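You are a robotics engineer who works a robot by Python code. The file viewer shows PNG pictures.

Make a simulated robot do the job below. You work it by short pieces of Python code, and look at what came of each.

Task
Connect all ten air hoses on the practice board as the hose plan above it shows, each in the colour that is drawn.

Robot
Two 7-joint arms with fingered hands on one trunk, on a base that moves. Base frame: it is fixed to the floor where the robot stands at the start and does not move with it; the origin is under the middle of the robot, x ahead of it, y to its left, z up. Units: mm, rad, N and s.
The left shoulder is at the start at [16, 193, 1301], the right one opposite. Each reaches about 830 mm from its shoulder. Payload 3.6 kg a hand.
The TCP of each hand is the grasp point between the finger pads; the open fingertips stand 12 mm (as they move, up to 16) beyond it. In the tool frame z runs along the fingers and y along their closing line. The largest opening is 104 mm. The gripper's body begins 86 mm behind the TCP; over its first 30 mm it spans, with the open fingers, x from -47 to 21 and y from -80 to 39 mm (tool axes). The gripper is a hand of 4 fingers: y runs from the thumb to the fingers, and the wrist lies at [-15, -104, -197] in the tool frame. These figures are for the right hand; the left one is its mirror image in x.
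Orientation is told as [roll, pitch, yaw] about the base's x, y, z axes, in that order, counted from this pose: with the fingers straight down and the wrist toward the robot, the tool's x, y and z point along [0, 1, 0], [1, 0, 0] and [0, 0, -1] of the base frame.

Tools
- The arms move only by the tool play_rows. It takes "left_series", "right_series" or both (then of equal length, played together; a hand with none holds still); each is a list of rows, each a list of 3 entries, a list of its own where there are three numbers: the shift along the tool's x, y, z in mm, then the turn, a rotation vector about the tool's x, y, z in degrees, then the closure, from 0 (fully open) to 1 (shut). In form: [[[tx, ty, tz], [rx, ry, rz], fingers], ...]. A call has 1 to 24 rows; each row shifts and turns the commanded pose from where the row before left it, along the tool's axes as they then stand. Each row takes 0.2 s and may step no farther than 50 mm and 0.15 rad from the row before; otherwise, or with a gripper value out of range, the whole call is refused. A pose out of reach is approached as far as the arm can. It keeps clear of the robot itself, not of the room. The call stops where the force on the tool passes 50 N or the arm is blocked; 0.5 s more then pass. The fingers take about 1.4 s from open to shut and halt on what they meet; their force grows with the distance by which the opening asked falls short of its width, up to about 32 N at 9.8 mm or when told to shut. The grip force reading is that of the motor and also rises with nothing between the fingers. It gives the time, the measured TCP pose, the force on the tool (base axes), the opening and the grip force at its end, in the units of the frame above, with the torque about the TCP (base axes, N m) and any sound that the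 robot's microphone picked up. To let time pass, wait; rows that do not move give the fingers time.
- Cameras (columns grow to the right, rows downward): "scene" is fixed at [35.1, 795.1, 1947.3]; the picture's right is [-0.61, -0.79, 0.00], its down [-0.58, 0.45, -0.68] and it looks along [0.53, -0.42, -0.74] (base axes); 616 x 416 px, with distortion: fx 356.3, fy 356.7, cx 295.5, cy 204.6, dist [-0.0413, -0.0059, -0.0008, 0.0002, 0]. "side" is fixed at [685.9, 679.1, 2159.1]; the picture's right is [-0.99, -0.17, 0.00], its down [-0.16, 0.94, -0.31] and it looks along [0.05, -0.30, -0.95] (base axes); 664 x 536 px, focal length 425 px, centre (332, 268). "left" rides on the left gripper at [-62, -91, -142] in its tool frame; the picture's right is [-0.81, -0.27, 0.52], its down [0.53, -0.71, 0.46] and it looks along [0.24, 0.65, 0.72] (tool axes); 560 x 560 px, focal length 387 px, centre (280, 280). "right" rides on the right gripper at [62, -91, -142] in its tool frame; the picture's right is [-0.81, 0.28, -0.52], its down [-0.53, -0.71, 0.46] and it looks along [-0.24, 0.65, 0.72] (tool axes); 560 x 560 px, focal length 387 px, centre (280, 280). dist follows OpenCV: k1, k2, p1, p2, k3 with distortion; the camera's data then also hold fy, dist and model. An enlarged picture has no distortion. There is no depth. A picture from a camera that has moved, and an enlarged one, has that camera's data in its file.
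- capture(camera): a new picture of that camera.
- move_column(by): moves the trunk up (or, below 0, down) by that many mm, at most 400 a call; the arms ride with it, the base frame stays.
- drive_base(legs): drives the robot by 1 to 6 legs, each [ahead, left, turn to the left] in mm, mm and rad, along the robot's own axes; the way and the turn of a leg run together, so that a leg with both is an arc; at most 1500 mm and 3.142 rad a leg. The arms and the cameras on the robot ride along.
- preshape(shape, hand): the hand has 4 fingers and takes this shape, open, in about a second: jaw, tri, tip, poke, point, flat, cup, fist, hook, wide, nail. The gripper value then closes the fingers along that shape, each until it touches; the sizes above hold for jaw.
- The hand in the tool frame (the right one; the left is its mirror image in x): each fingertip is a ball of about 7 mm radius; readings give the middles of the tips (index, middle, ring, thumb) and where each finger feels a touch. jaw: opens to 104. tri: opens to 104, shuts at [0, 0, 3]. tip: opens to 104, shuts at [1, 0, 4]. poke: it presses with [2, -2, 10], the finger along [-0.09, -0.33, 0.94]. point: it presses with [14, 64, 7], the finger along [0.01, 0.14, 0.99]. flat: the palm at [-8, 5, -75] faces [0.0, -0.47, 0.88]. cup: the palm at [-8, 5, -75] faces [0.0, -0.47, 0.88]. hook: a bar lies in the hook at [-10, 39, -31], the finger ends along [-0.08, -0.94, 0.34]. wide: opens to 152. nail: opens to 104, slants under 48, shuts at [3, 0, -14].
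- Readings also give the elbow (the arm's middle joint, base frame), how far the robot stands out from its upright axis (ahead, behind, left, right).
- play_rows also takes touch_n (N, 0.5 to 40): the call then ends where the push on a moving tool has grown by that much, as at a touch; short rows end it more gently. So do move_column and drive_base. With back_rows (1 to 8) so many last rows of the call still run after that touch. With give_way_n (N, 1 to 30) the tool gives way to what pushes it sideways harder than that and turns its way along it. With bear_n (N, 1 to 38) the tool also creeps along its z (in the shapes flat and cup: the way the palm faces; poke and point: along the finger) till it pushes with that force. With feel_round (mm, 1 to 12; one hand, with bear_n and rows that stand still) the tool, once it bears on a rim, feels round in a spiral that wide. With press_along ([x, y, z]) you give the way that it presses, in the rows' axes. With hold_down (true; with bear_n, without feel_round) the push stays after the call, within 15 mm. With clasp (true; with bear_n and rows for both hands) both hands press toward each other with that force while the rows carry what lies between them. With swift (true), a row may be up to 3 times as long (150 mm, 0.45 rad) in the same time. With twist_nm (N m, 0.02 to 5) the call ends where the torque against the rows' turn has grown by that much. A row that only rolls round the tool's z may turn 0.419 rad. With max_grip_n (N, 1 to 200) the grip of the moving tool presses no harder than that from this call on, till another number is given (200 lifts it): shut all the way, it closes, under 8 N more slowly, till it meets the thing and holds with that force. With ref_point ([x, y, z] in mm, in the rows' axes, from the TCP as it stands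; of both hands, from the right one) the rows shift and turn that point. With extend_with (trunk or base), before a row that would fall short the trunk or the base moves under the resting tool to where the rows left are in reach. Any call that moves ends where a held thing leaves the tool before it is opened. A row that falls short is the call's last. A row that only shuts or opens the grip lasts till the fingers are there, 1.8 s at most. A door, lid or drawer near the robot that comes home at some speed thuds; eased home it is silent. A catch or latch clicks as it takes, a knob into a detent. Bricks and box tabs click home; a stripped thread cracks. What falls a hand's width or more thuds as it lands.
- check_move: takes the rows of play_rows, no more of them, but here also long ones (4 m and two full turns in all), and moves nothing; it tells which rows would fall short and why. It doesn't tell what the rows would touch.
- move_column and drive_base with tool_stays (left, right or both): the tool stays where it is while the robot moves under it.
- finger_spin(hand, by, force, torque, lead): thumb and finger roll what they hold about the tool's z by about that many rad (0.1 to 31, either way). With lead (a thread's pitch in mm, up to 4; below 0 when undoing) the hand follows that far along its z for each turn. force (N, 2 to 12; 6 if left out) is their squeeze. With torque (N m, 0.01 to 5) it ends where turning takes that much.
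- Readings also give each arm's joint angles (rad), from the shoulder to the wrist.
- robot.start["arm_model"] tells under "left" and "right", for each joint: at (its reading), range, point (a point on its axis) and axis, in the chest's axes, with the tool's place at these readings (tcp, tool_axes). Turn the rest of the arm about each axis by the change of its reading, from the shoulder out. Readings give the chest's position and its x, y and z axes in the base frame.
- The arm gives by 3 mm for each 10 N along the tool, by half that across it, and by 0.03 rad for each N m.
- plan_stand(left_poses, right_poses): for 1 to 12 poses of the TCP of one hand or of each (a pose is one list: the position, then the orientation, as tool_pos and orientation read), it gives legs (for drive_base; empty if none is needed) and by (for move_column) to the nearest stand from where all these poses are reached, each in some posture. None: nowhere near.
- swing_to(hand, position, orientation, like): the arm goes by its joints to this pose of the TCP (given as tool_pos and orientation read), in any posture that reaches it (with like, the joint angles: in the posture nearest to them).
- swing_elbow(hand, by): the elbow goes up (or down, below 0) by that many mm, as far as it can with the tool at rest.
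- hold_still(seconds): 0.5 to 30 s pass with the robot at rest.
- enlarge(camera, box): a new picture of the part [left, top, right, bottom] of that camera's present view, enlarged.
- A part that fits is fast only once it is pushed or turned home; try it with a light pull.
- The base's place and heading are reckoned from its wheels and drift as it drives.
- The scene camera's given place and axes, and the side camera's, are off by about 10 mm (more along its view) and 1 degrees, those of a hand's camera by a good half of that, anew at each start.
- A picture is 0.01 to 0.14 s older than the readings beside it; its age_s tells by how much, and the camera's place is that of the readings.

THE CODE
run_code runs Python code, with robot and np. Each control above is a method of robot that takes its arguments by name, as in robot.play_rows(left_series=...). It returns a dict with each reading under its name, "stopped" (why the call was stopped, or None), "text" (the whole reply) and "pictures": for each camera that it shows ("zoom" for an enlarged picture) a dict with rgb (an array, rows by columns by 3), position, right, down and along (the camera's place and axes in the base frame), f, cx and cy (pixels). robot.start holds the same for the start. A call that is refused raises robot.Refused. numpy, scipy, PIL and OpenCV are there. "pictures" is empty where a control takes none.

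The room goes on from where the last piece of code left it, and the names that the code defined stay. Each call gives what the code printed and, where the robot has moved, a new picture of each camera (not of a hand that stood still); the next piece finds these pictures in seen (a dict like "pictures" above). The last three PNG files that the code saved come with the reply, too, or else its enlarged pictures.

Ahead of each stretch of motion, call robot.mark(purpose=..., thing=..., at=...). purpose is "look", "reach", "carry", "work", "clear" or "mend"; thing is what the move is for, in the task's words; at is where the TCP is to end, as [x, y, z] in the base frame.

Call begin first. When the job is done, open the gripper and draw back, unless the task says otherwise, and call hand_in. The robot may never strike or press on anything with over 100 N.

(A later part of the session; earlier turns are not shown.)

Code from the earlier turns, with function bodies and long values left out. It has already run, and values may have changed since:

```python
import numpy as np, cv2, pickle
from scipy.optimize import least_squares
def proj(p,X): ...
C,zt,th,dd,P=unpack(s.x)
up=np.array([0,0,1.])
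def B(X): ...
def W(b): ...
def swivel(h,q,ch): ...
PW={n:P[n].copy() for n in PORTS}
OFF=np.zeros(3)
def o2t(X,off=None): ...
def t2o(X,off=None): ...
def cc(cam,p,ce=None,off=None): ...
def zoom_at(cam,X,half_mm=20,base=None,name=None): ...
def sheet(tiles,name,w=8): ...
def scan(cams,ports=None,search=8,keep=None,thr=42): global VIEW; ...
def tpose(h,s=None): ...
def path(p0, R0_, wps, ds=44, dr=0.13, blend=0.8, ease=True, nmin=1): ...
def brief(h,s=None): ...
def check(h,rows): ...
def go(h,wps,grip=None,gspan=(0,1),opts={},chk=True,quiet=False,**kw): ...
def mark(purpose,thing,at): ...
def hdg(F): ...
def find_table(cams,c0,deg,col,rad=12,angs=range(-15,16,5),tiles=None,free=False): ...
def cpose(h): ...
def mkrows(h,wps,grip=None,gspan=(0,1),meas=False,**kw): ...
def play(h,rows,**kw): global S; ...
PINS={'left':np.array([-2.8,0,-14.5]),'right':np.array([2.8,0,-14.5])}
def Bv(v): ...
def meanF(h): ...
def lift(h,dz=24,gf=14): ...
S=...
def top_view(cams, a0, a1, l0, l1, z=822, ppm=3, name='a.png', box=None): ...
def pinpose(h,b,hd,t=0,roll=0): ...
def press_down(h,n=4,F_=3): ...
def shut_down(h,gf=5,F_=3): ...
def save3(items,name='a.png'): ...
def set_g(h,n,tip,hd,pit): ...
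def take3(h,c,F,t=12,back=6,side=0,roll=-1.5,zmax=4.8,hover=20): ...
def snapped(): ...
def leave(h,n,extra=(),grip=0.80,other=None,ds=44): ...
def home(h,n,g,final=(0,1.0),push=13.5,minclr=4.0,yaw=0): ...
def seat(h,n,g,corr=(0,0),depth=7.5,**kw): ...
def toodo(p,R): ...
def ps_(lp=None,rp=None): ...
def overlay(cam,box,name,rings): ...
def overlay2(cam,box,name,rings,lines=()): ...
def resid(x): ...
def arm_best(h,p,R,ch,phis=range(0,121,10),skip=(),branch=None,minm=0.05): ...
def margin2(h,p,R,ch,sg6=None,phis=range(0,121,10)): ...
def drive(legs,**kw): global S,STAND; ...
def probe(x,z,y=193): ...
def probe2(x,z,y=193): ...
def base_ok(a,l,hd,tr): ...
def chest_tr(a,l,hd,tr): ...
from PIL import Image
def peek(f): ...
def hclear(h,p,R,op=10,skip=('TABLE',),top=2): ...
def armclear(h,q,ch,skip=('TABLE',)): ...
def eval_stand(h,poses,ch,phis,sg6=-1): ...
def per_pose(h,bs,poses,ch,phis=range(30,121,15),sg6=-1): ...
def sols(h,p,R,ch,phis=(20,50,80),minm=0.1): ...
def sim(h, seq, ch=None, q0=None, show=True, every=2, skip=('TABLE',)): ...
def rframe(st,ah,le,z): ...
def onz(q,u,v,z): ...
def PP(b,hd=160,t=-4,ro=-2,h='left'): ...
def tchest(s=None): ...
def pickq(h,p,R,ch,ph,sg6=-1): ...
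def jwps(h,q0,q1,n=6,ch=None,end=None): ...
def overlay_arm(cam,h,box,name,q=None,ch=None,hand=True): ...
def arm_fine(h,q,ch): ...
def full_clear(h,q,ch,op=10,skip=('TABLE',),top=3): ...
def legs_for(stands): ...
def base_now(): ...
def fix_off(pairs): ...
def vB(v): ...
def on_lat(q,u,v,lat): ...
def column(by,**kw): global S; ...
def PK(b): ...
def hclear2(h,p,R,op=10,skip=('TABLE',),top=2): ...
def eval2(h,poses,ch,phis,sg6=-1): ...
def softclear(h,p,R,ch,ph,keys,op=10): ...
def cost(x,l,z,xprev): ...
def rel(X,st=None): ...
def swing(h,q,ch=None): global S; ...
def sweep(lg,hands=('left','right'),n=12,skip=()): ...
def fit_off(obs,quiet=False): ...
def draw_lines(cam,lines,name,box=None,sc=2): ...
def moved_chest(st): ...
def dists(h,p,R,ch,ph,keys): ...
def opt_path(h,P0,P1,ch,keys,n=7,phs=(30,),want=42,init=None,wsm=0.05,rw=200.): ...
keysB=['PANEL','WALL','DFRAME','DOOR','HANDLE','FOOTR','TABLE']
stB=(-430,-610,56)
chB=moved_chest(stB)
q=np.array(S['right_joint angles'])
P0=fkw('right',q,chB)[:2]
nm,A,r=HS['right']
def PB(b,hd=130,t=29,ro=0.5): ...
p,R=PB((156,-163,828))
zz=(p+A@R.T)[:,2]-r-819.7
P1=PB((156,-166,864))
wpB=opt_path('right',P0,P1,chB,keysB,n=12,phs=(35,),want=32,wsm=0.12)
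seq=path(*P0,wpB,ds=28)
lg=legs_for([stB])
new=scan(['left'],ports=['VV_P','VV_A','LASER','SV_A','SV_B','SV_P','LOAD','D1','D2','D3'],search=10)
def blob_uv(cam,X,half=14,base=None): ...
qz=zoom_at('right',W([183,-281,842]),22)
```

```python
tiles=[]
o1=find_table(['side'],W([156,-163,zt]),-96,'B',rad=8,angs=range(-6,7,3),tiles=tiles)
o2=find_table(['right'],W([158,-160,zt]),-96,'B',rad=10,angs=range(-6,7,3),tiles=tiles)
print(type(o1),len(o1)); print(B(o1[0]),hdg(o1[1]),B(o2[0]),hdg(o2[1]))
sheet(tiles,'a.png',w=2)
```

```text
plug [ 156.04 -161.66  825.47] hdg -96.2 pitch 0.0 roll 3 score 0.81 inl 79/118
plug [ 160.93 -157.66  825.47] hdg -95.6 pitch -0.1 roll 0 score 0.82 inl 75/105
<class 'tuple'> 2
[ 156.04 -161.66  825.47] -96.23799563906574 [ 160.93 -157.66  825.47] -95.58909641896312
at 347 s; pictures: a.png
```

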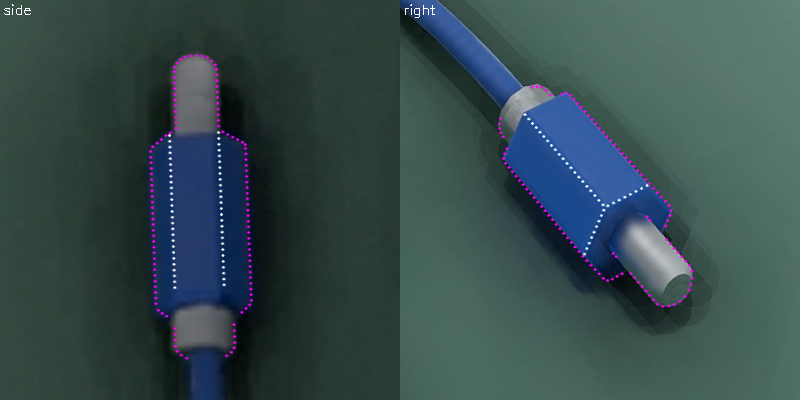

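```python
def fit_off2(obs,pairs,w=1.0):
    Xo=[t2o(s) for s,t in pairs]
    def res(x):
        r=[]
        for o in obs:
            q=cc(o['cam'],o['p'],off=x); X=PW[o['n']]; dep=(X-np.array(q['position']))@np.array(q['along'])
            r+=list((np.array(proj(q,X)).ravel()[:2]-o['uv'])*dep/q['f'])
        for o,(s,t) in zip(Xo,pairs): r+=list(w*(o2t(o,off=x)-t)[:2])
        return np.array(r)
    r=least_squares(res,np.array(OFF,float),x_scale=[1,1,0.001]); OFF[:]=r.x; print(r.x.round(4).tolist(),r.fun.round(1).tolist())
fit_off2(new,[(o2[0]-Bv([1.5,2,0]),o1[0])],w=1.5); print(base_now())
P0=cpose('right'); chB=tchest()
wpB=opt_path('right',P0,P1,chB,keysB,n=12,phs=(35,),want=32,wsm=0.12,init=wpB[:-1])
rows,seq=mkrows('right',wpB,ds=28)
qs=sim('right',seq,every=3,skip=())
for ph in (10,25,40,55): print(ph,[int(dists('right',*P,chB,ph,keysB)[0].min()) for P in seq])
```

```text
[57.5057, 1.4483, -0.0365] [0.3, -1.0, -0.3, -0.5, -0.1, -0.6, -0.4, -0.4, -0.8, -0.6, -0.3, -0.1, -0.2, -0.2, 0.0, -0.3, 0.7, -0.1]
(np.float64(-428.9), np.float64(-611.8), 55.88)
   2 [ 115. -301.  983.] [ 0.5   0.6   0.09  2.13  0.37 -0.89  1.15] e 0.0 [(31.7, 'DFRAME', 'palm')] el [ -67. -733.  933.]
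   5 [ 137. -251.  927.] [ 0.69  0.49  0.01  1.82  0.48 -0.95  1.24] e 0.0 [(36.1, 'PANEL', 'thb')] el [ -62. -672.  927.]
   8 [ 143. -190.  878.] [ 0.96  0.42 -0.13  1.44  0.56 -1.02  1.18] e 0.0 [(30.2, 'DFRAME', 'wrist')] el [ -42. -602.  950.]
   11 [ 145. -166.  857.] [ 1.15  0.43 -0.29  1.17  0.71 -0.99  0.79] e 0.0 [(29.6, 'PANEL', 'cam')] el [ -19. -566.  984.]
   14 [ 153. -163.  850.] [ 1.22  0.45 -0.38  1.07  0.77 -0.94  0.49] e 0.1 [(22.5, 'WALL', 'palm')] el [ -11. -556.  999.]
10 [44, 37, 31, 32, 33, 36, 37, 28, 30, 30, 31, 29, 26, 23, 22]
25 [44, 37, 31, 32, 33, 36, 37, 28, 30, 30, 31, 29, 26, 23, 22]
40 [44, 37, 31, 32, 33, 34, 28, 24, 29, 30, 31, 29, 26, 23, 22]
55 [44, 37, 31, 32, 33, 22, 12, 6, 10, 12, 16, 20, 19, 17, 17]
at 347 s; pictures: none, as the robot has not moved
```

```python
mark('reach','blue hose behind the board',PB((156,-163,828))[0])
rows,seq=mkrows('right',wpB,ds=28,grip=0.76)
print(check('right',rows)[0])
play('right',rows[:6])
sw=np.degrees(swivel('right',np.array(S['right_joint angles']),tchest())); print(sw,full_clear('right',np.array(S['right_joint angles']),tchest(),skip=()))
if sw<44:
    play('right',rows[6:]); brief('right')
    print(np.degrees(swivel('right',np.array(S['right_joint angles']),tchest())),full_clear('right',np.array(S['right_joint angles']),tchest(),top=4))
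    tiles=[]; o2=find_table(['right'],o1[0],-96,'B',rad=8,angs=range(-6,7,3),tiles=tiles); sheet(tiles,'a.png',w=2)
    overlay_arm('side','right',[200,40,400,260],'b.png')
```

```text
True
28.684108655829547 [(36.5, 'PANEL', 'thb'), (43.3, 'HANDLE', 'fore'), (44.7, 'DFRAME', 'flange')]
right t 350.7 tcp [ 151.46 -162.43  850.8 ] F(a,l,z) [-0.48 -0.13 -0.8 ] w 24.6 gf 0.0 tips [1.5, 19.9, -14.8] [1.7, -20.8, -14.5] q [ 1.22  0.43 -0.35  1.07  0.75 -0.96  0.48] el [ -15. -556.  994.] stopped: None
   | right joints allow a turn about the tool's z of: [1.222, -0.698] | stops so far: 1
33.20725402459661 [(21.8, 'PANEL', 'cam'), (23.4, 'WALL', 'palm'), (28.8, 'DFRAME', 'fore'), (50.2, 'HANDLE', 'fore')]
plug [ 156.83 -160.28  825.47] hdg -89.1 pitch 0.0 roll -3 score 0.31 inl 25/131
at 351 s; pictures: scene, right, side, a.png, b.png
```

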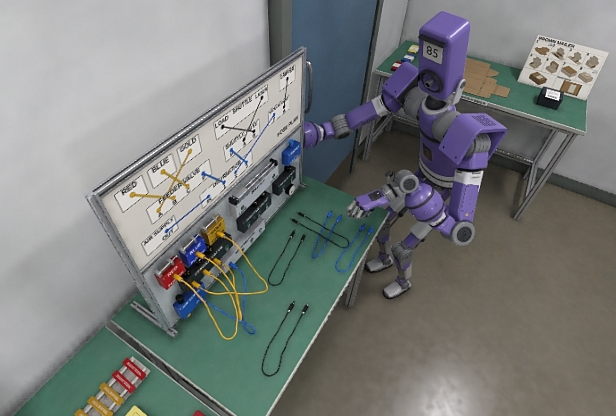

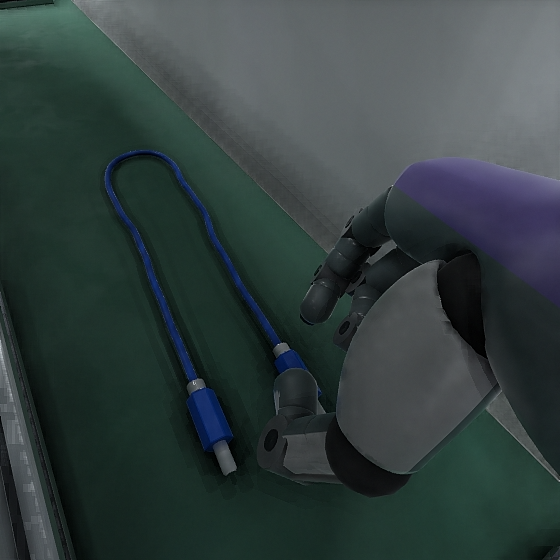

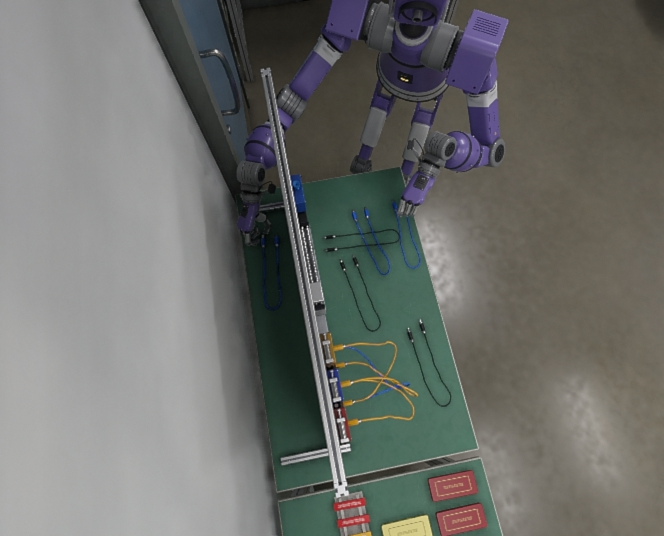

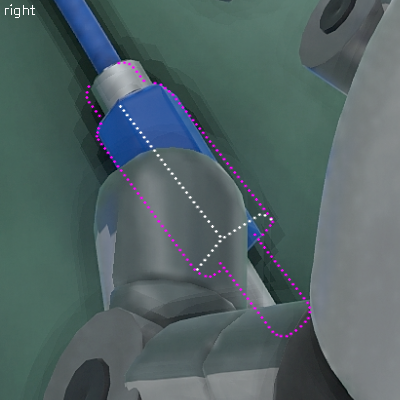

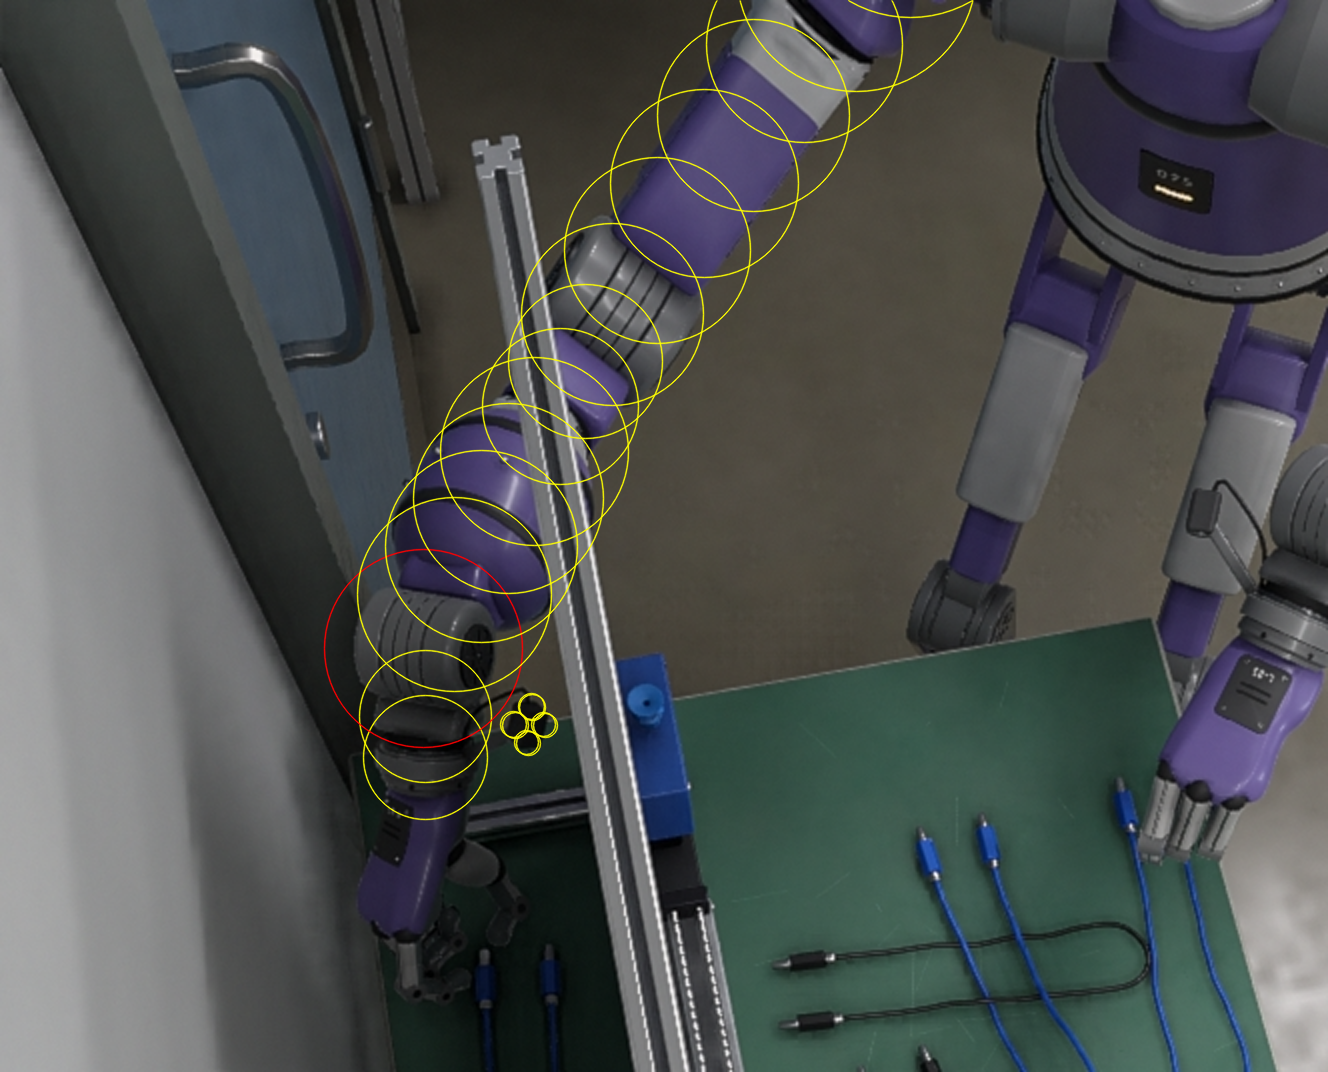

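```python
tiles=[]
i1=find_table(['side'],W([111,-157,zt]),-96,'B',rad=8,angs=range(-6,7,3),tiles=tiles)
i2=find_table(['right'],W([111,-157,zt]),-96,'B',rad=8,angs=range(-6,7,3),tiles=tiles); sheet(tiles,'a.png',w=2)
cB=o1[0]+(i2[0]-i1[0]); print(B(cB))
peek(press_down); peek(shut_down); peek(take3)
```

```text
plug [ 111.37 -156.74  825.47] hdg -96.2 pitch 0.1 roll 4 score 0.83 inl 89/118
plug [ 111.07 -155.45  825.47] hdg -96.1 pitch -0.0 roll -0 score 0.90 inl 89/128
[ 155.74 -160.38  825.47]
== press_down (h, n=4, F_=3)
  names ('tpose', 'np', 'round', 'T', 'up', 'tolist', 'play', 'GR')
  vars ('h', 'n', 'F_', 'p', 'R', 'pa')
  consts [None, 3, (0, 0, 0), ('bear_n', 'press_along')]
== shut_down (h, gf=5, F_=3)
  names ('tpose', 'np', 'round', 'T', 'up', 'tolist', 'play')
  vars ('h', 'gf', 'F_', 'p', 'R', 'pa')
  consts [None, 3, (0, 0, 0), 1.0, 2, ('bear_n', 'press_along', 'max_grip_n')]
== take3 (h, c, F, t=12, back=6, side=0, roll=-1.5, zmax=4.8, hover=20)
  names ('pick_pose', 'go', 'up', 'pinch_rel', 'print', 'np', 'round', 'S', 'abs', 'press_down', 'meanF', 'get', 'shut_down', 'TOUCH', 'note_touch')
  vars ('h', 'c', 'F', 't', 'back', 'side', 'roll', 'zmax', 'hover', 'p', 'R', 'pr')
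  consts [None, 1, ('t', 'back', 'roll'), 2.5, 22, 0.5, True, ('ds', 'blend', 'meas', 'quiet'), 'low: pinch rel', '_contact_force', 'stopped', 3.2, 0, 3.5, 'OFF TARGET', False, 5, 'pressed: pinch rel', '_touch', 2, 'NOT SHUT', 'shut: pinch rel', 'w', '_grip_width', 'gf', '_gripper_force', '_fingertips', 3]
at 351 s; pictures: a.png
```

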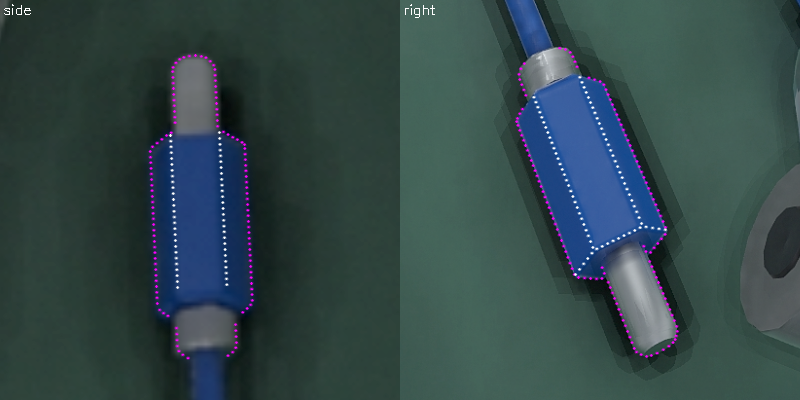

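```python
b=B(cB)
go('right',[PB((b[0]+0.8,b[1]-0.3,831))],grip=0.72,gspan=(0,0.5),opts=dict(ds=13),max_grip_n=14)
press_down('right',3)
p,R=tpose('right'); print('pin',B(p+R@PINS['right']).round(1),S.get('right_touch'),meanF('right'))
print(full_clear('right',np.array(S['right_joint angles']),tchest(),top=4))
save3([('right',cB,45)],'a.png')
```

```text
Traceback (most recent call last):
  File "code280", line 3, in <module>
    go('right',[PB((b[0]+0.8,b[1]-0.3,831))],grip=0.72,gspan=(0,0.5),opts=dict(ds=13),max_grip_n=14)
    ~~^^^^^^^^^^^^^^^^^^^^^^^^^^^^^^^^^^^^^^^^^^^^^^^^^^^^^^^^^^^^^^^^^^^^^^^^^^^^^^^^^^^^^^^^^^^^^^
  File "code35", line 5, in mkrows
    p0,R0_=tpose(h) if meas else cpose(h);seq=path(p0,R0_,wps,**kw);g0=GR[h];g1=g0 if grip is None else grip
                                              ~~~~^^^^^^^^^^^^^^^^^
TypeError: path() got an unexpected keyword argument 'max_grip_n'
at 351 s; pictures: none, as the robot has not moved
```

```python
go('right',[PB((b[0]+0.8,b[1]-0.3,831))],grip=0.72,gspan=(0,0.5),ds=13,opts=dict(max_grip_n=14))
press_down('right',3)
p,R=tpose('right'); print('pin',B(p+R@PINS['right']).round(1),S.get('right_touch'),meanF('right'))
print(full_clear('right',np.array(S['right_joint angles']),tchest(),top=4))
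save3([('right',cB,45)],'a.png')
```

```text
right t 351.8 tcp [ 152.39 -156.65  816.2 ] F(a,l,z) [ 0.26  0.11 -0.7 ] w 28.2 gf 0.1 tips [2.1, 21.2, -13.0] [2.1, -21.9, -15.0] q [ 1.22  0.39 -0.35  0.93  0.77 -0.86  0.4 ] el [ -22. -542.  990.] stopped: None
   | right joints allow a turn about the tool's z of: [1.047, -0.524] | stops so far: 1
   rows 4 err [-1.2  0.2 -0.8] [-0.03  0.21  0.01]
pin [ 156.1 -160.3  828.7] [[-3.6, 22.5, -8.4], None, None, [-2.1, -24.3, -7.7]] [0.38 0.34 1.81]
[(22.4, 'PANEL', 'cam'), (22.7, 'WALL', 'palm'), (32.4, 'DFRAME', 'fore'), (48.5, 'FOOTR', 'palm')]
at 353 s; pictures: scene, right, side, a.png
```

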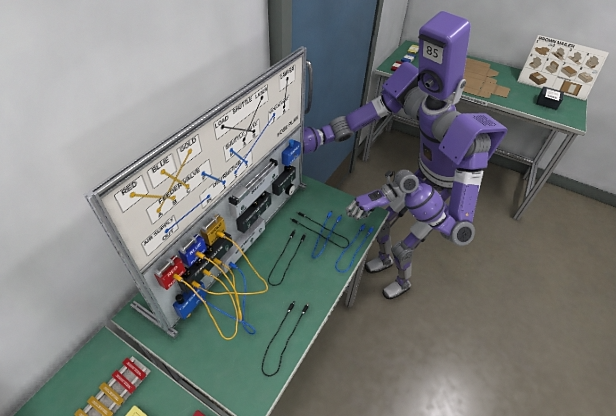

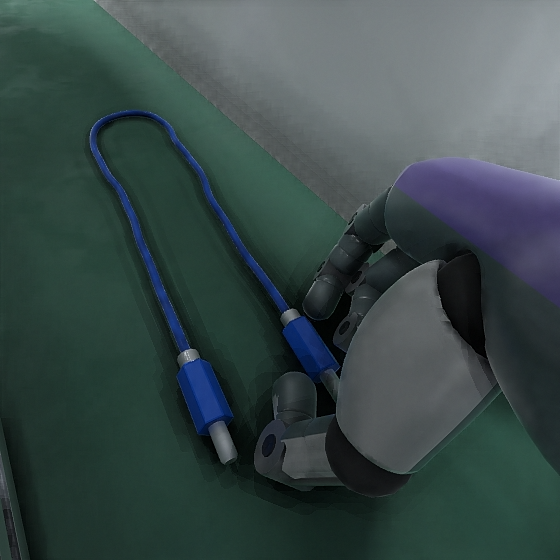

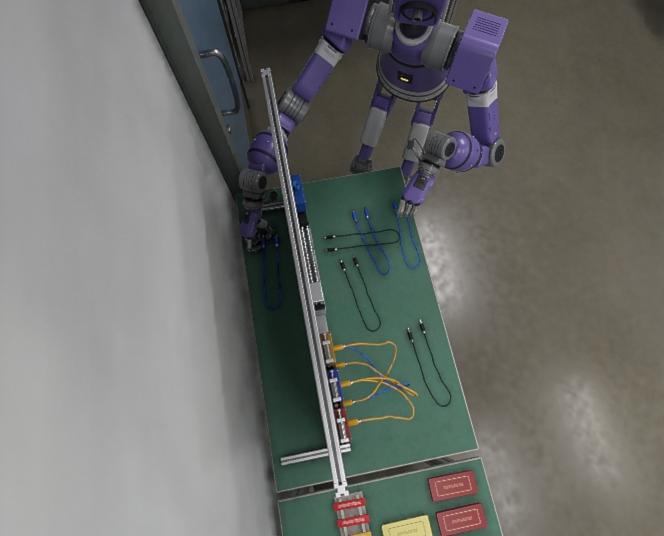

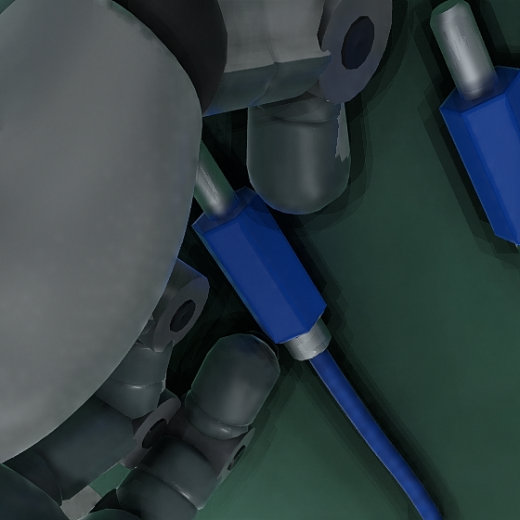

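```python
shut_down('right')
brief('right'); print(S.get('right_touch'))
save3([('right',cB,45)],'a.png')
```

```text
right t 353.8 tcp [ 153.3  -156.81  814.9 ] F(a,l,z) [-0.86 -1.05  4.  ] w 17.0 gf 5.0 tips [2.5, 15.3, -14.2] [2.8, -16.6, -15.3] q [ 1.22  0.38 -0.35  0.93  0.77 -0.85  0.39] el [ -23. -542.  992.] stopped: None
   | left_mean force: [0.03, -0.37, -0.13] | right_mean force: [0.33, -0.29, 3.61] | right_touch: [[1.1, 14.5, -9.5], -, -, [-0.3, -16.2, -9.8]] | right joints allow a turn about the tool's z of: [1.047, -0.524] | stops so far: 1
[[1.1, 14.5, -9.5], None, None, [-0.3, -16.2, -9.8]]
at 354 s; pictures: scene, right, side, a.png
```

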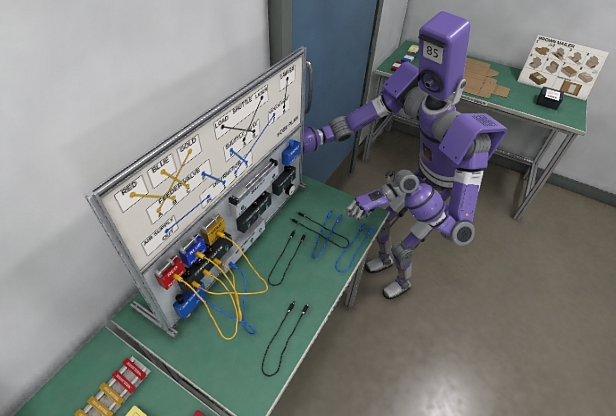

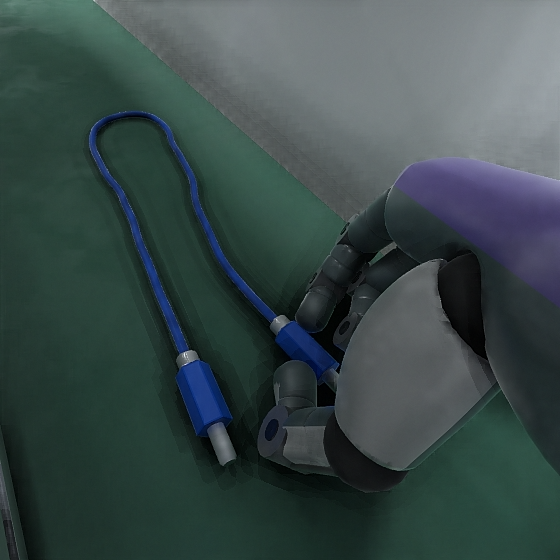

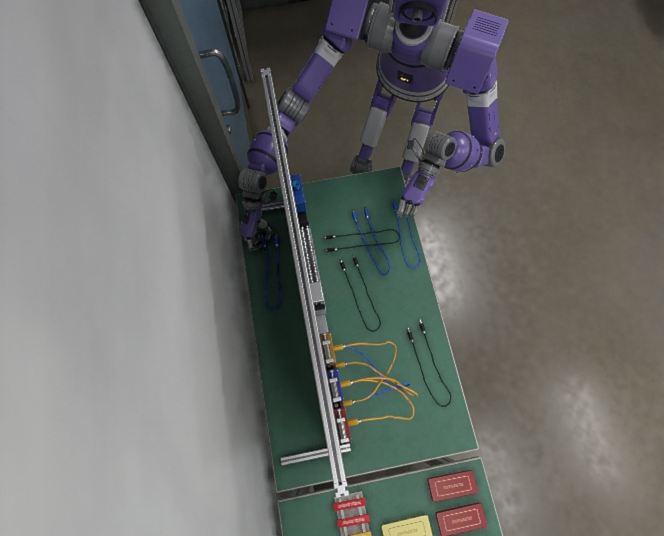

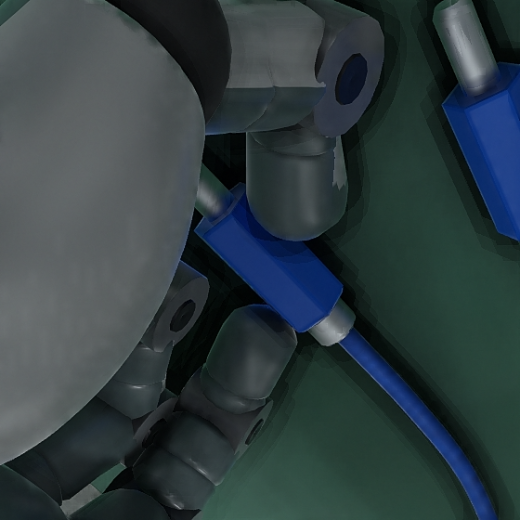

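```python
shut_down('right',gf=14,F_=2)
brief('right'); print(S.get('right_touch'))
save3([('right',cB,45)],'a.png')
```

```text
right t 354.7 tcp [ 153.07 -157.36  815.  ] F(a,l,z) [-0.69 -0.91  2.6 ] w 9.7 gf 10.4 tips [3.3, 10.1, -14.8] [3.0, -13.1, -16.0] q [ 1.22  0.38 -0.35  0.93  0.77 -0.85  0.4 ] el [ -24. -542.  994.] stopped: None
   | left_mean force: [-0.16, -0.08, 0.09] | right_mean force: [0.1, -0.76, 1.24] | right_touch: [[2.5, 4.9, -10.9], -, -, [0.8, -8.6, -14.0]] | right joints allow a turn about the tool's z of: [1.047, -0.524] | stops so far: 1
[[2.5, 4.9, -10.9], None, None, [0.8, -8.6, -14.0]]
at 355 s; pictures: scene, right, side, a.png
```

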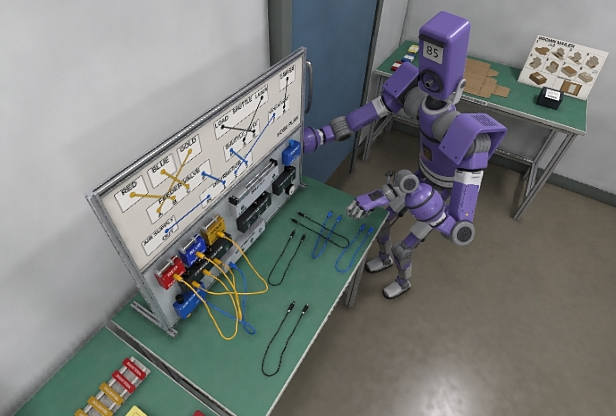

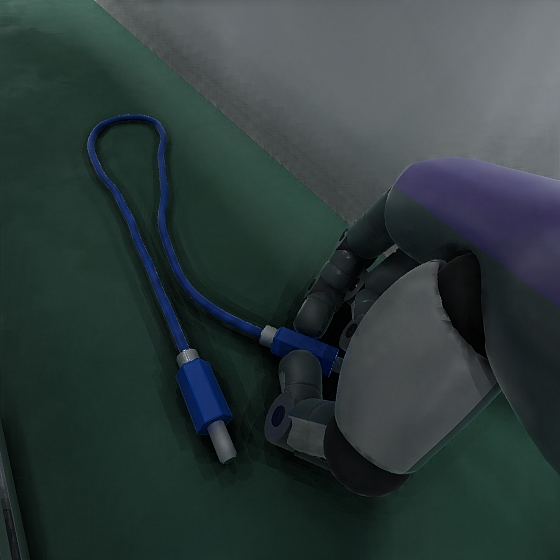

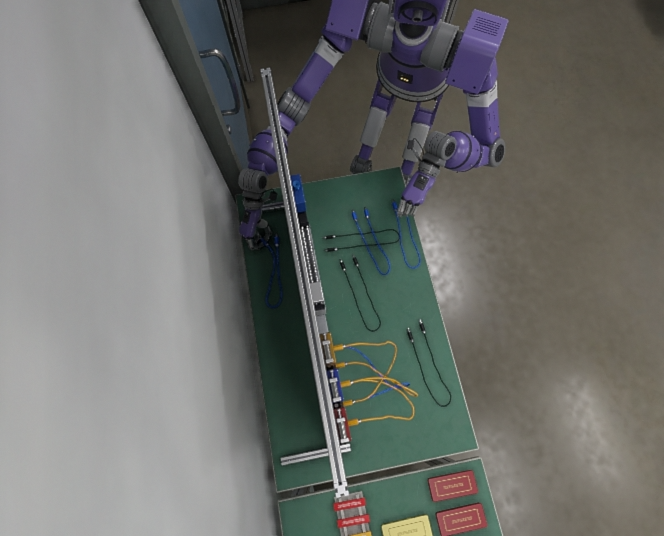

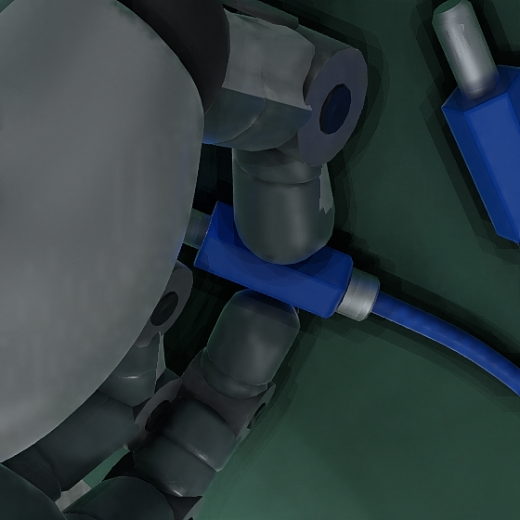

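```python
mark('carry','blue hose from behind the board',W([-200,60,830]))
lift('right',24,gf=14); print(S.get('right_touch'))
save3([('right',tpose('right')[0]+up*10,40)],'a.png')
P0=cpose('right'); chB=tchest()
Pup=PB((138,-215,1235),128,22,8)
keysU=['PANEL','WALL','DFRAME','DOOR','HANDLE']
best=[]
for hd in (110,120,130,140):
  for t in (10,20,30,40):
    for ro in (0,10,20):
      for a in (130,140,150):
        for l in (-190,-220):
          P=PB((a,l,1235),hd,t,ro); P2=PB((a,l,1335),hd,t,ro)
          ds_=[dists('right',*P,chB,ph,keysU)[0] for ph in (15,35)]+[dists('right',*P2,chest_tr(*base_now(),0),ph,keysU)[0] for ph in (15,35)]
          if all(d is not None for d in ds_): best.append((round(min(d.min() for d in ds_),1),a,l,hd,t,ro))
best.sort(reverse=True); print(best[:10])
```

```text
right t 355.8 tcp [ 151.72 -156.71  836.9 ] F(a,l,z) [ 0.26 -0.43  0.2 ] w 6.9 gf 6.5 tips [3.8, 9.3, -14.4] [2.7, -12.0, -14.6] q [ 1.22  0.41 -0.35  1.01  0.75 -0.92  0.45] el [ -19. -548.  995.] stopped: None
   | right_touch: [[4.8, 4.2, -10.8], -, -, [2.0, -7.4, -11.2]] | right joints allow a turn about the tool's z of: [1.047, -0.698] | stops so far: 1
[[4.8, 4.2, -10.8], None, None, [2.0, -7.4, -11.2]]
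[(np.float64(23.8), 130, -190, 110, 40, 20), (np.float64(19.2), 150, -190, 110, 40, 10), (np.float64(17.9), 150, -190, 120, 30, 10), (np.float64(17.5), 140, -190, 120, 30, 10), (np.float64(17.4), 150, -190, 110, 30, 10), (np.float64(17.3), 140, -190, 110, 30, 20), (np.float64(16.8), 140, -190, 110, 40, 10), (np.float64(16.6), 140, -190, 110, 40, 20), (np.float64(16.4), 130, -190, 120, 40, 10), (np.float64(15.8), 130, -190, 130, 30, 10)]
at 356 s; pictures: scene, right, side, a.png
```

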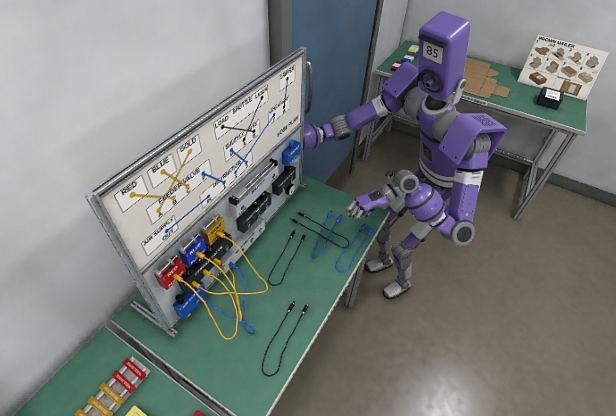

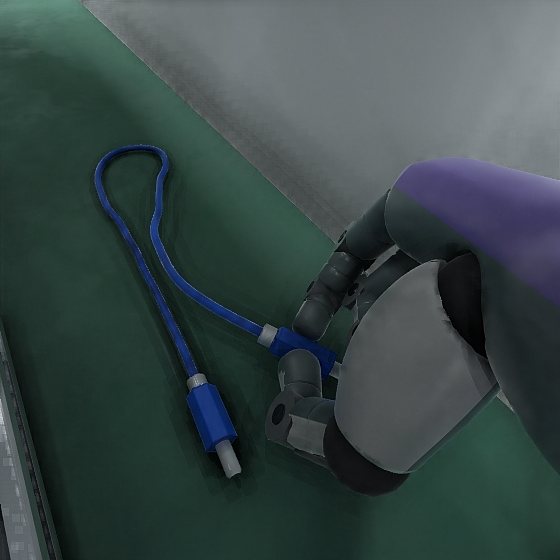

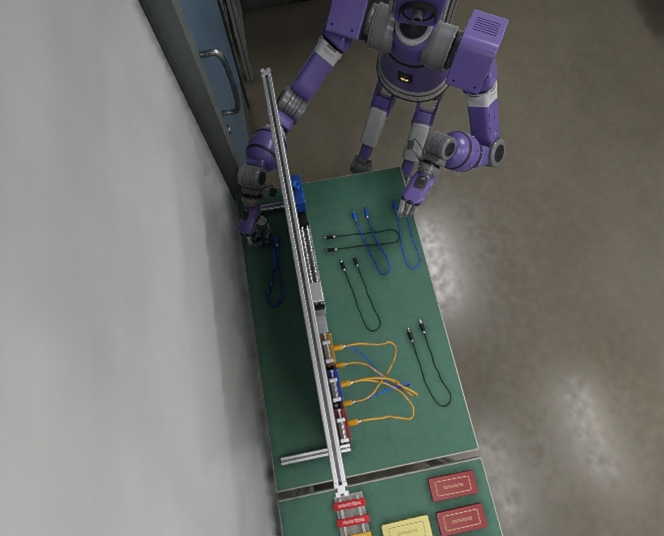

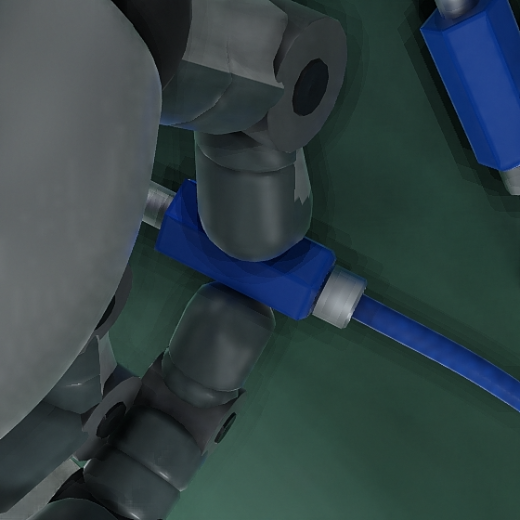

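```python
best=[]; ch0=chest_tr(*base_now(),0)
for hd in (110,130,150):
  for t in (0,15,30):
    for ro in (-50,-35,-20,0):
      for a,l in ((95,-330),(110,-310),(100,-350)):
          P=PB((a,l,1240),hd,t,ro); P2=PB((a,l,1340),hd,t,ro)
          ds_=[dists('right',*P,chB,ph,keysU)[0] for ph in (15,35)]+[dists('right',*P2,ch0,ph,keysU)[0] for ph in (15,35)]
          if all(d is not None for d in ds_): best.append((round(float(min(d.min() for d in ds_)),1),a,l,hd,t,ro))
best.sort(reverse=True); print(best[:12])
```

```text
[(47.7, 110, -310, 130, 15, -50), (44.4, 95, -330, 130, 30, -50), (41.3, 100, -350, 130, 30, -50), (41.1, 95, -330, 150, 0, -50), (38.7, 110, -310, 110, 30, -50), (37.7, 110, -310, 150, 0, -50), (37.3, 95, -330, 110, 30, -35), (37.1, 100, -350, 150, 0, -50), (36.9, 110, -310, 110, 30, -35), (36.8, 95, -330, 130, 15, -35), (35.9, 100, -350, 130, 15, -35), (35.7, 110, -310, 110, 15, -50)]
at 356 s; pictures: none, as the robot has not moved
```

```python
Pe=PB((108,-318,1240),130,18,-48)
init=path(*P0,[PB((150,-170,920),130,35,-5),PB((135,-230,1020),130,35,-28),Pe],ds=40,ease=False)[:-1]
print(len(init))
wpU=opt_path('right',P0,Pe,chB,keysB,phs=(30,),want=32,wsm=0.10,init=init)
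rows,seq=mkrows('right',wpU,ds=34)
qs=sim('right',seq,every=2)
print([round(float(np.degrees(swivel('right',x,chB)))) for x in qs])
for ph in (5,20,35,50): print(ph,[int(dists('right',*P,chB,ph,keysU)[0].min()) for P in seq])
```

```text
10
   1 [ 148. -159.  857.] [ 1.18  0.41 -0.29  1.11  0.72 -0.97  0.65] e 0.0 [(26.9, 'WALL', 'palm')] el [ -20. -557.  989.]
   3 [ 144. -165.  887.] [ 1.1   0.41 -0.2   1.29  0.64 -1.04  0.95] e 0.0 [(31.0, 'DFRAME', 'wrist')] el [ -27. -571.  974.]
   5 [ 147. -187.  931.] [ 0.99  0.42 -0.1   1.53  0.55 -1.1   1.22] e 0.0 [(30.6, 'DFRAME', 'wrist')] el [ -36. -595.  957.]
   7 [ 147. -222.  986.] [ 0.88  0.47 -0.01  1.79  0.48 -1.12  1.32] e 0.0 [(31.4, 'PANEL', 'cam')] el [ -41. -628.  946.]
   9 [ 141. -251. 1045.] [ 0.86  0.55  0.01  1.99  0.42 -1.17  1.3 ] e 0.0 [(33.7, 'PANEL', 'thb')] el [ -28. -649.  954.]
   11 [ 134. -271. 1100.] [ 0.9   0.65 -0.    2.12  0.4  -1.22  1.22] e 0.0 [(34.2, 'PANEL', 'thb')] el [  -5. -663.  976.]
   13 [ 127. -287. 1150.] [ 0.97  0.77 -0.03  2.21  0.42 -1.24  1.1 ] e 0.0 [(38.7, 'DFRAME', 'palm')] el [  19. -675. 1005.]
   15 [ 120. -301. 1198.] [ 1.06  0.88 -0.06  2.26  0.47 -1.25  0.97] e 0.0 [(44.1, 'HANDLE', 'fore')] el [  40. -685. 1039.]
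   17 [ 115. -310. 1230.] [ 1.14  0.95 -0.08  2.28  0.52 -1.24  0.86] e 0.0 [(45.0, 'HANDLE', 'fore')] el [  51. -692. 1064.]
[32, 30, 29, 27, 26, 25, 25, 25, 27, 29, 31, 34, 36, 38, 41, 43, 45, 45]
5 [23, 26, 30, 30, 30, 30, 26, 31, 36, 33, 33, 34, 36, 38, 41, 45, 48, 47]
20 [23, 26, 30, 30, 30, 30, 26, 31, 36, 33, 33, 34, 36, 38, 41, 45, 48, 47]
35 [23, 26, 30, 30, 30, 28, 23, 25, 30, 33, 33, 34, 36, 38, 41, 45, 48, 47]
50 [21, 22, 23, 18, 13, 9, 6, 10, 17, 23, 27, 31, 34, 37, 39, 41, 43, 44]
at 356 s; pictures: none, as the robot has not moved
```

```python
go('right',wpU,ds=34)
print(np.degrees(swivel('right',np.array(S['right_joint angles']),tchest())),full_clear('right',np.array(S['right_joint angles']),tchest()),S.get('right_touch'))
if S['right_grip_width']>5:
    column(100); brief('right')
    print(full_clear('right',np.array(S['right_joint angles']),tchest()))
r=robot.enlarge(camera='side',box=[190,50,340,270]); Image.fromarray(r['pictures']['zoom']['rgb']).resize((1328,1072)).save('a.png')
```

```text
right t 359.8 tcp [ 115.51 -307.44 1227.4 ] F(a,l,z) [-0.29  0.87  0.  ] w 5.7 gf 6.1 tips [3.8, 9.3, -14.4] [2.7, -12.0, -14.6] q [ 1.15  0.93 -0.09  2.27  0.51 -1.25  0.84] el [  52. -691. 1058.] stopped: None
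   | right_touch: [[2.7, 3.5, -8.9], -, -, [3.1, -7.2, -9.9]] | right joints allow a turn about the tool's z of: [0.873, -4.014] | stops so far: 1
   rows 18 err [-0.4  2.2 -2.8] [-0.3  -0.1   0.04]
44.53120752973109 [(44.6, 'HANDLE', 'fore'), (51.3, 'PANEL', 'th'), (54.0, 'DFRAME', 'palm')] [[2.7, 3.5, -8.9], None, None, [3.1, -7.2, -9.9]]
stopped None chest [-432.3 -613.9 1300.8] pitch 0.196 [-520.0, 16.0] [573.0, 260.0, 384.0, 477.0]
right t 361.6 tcp [ 113.51 -307.06 1326.7 ] F(a,l,z) [-0.08 -0.19 -0.7 ] w 5.6 gf 6.1 tips [3.8, 9.3, -14.4] [2.7, -12.0, -14.6] q [ 0.92  0.74 -0.1   2.12  0.43 -1.2   0.68] el [   8. -674. 1142.] stopped: None
   | right_touch: [[3.0, 3.8, -9.1], -, -, [4.2, -7.3, -10.6]] | stops so far: 1
[(51.8, 'PANEL', 'th'), (53.9, 'DFRAME', 'palm'), (60.3, 'HANDLE', 'fore')]
at 362 s; pictures: scene, right, left, side, a.png
```

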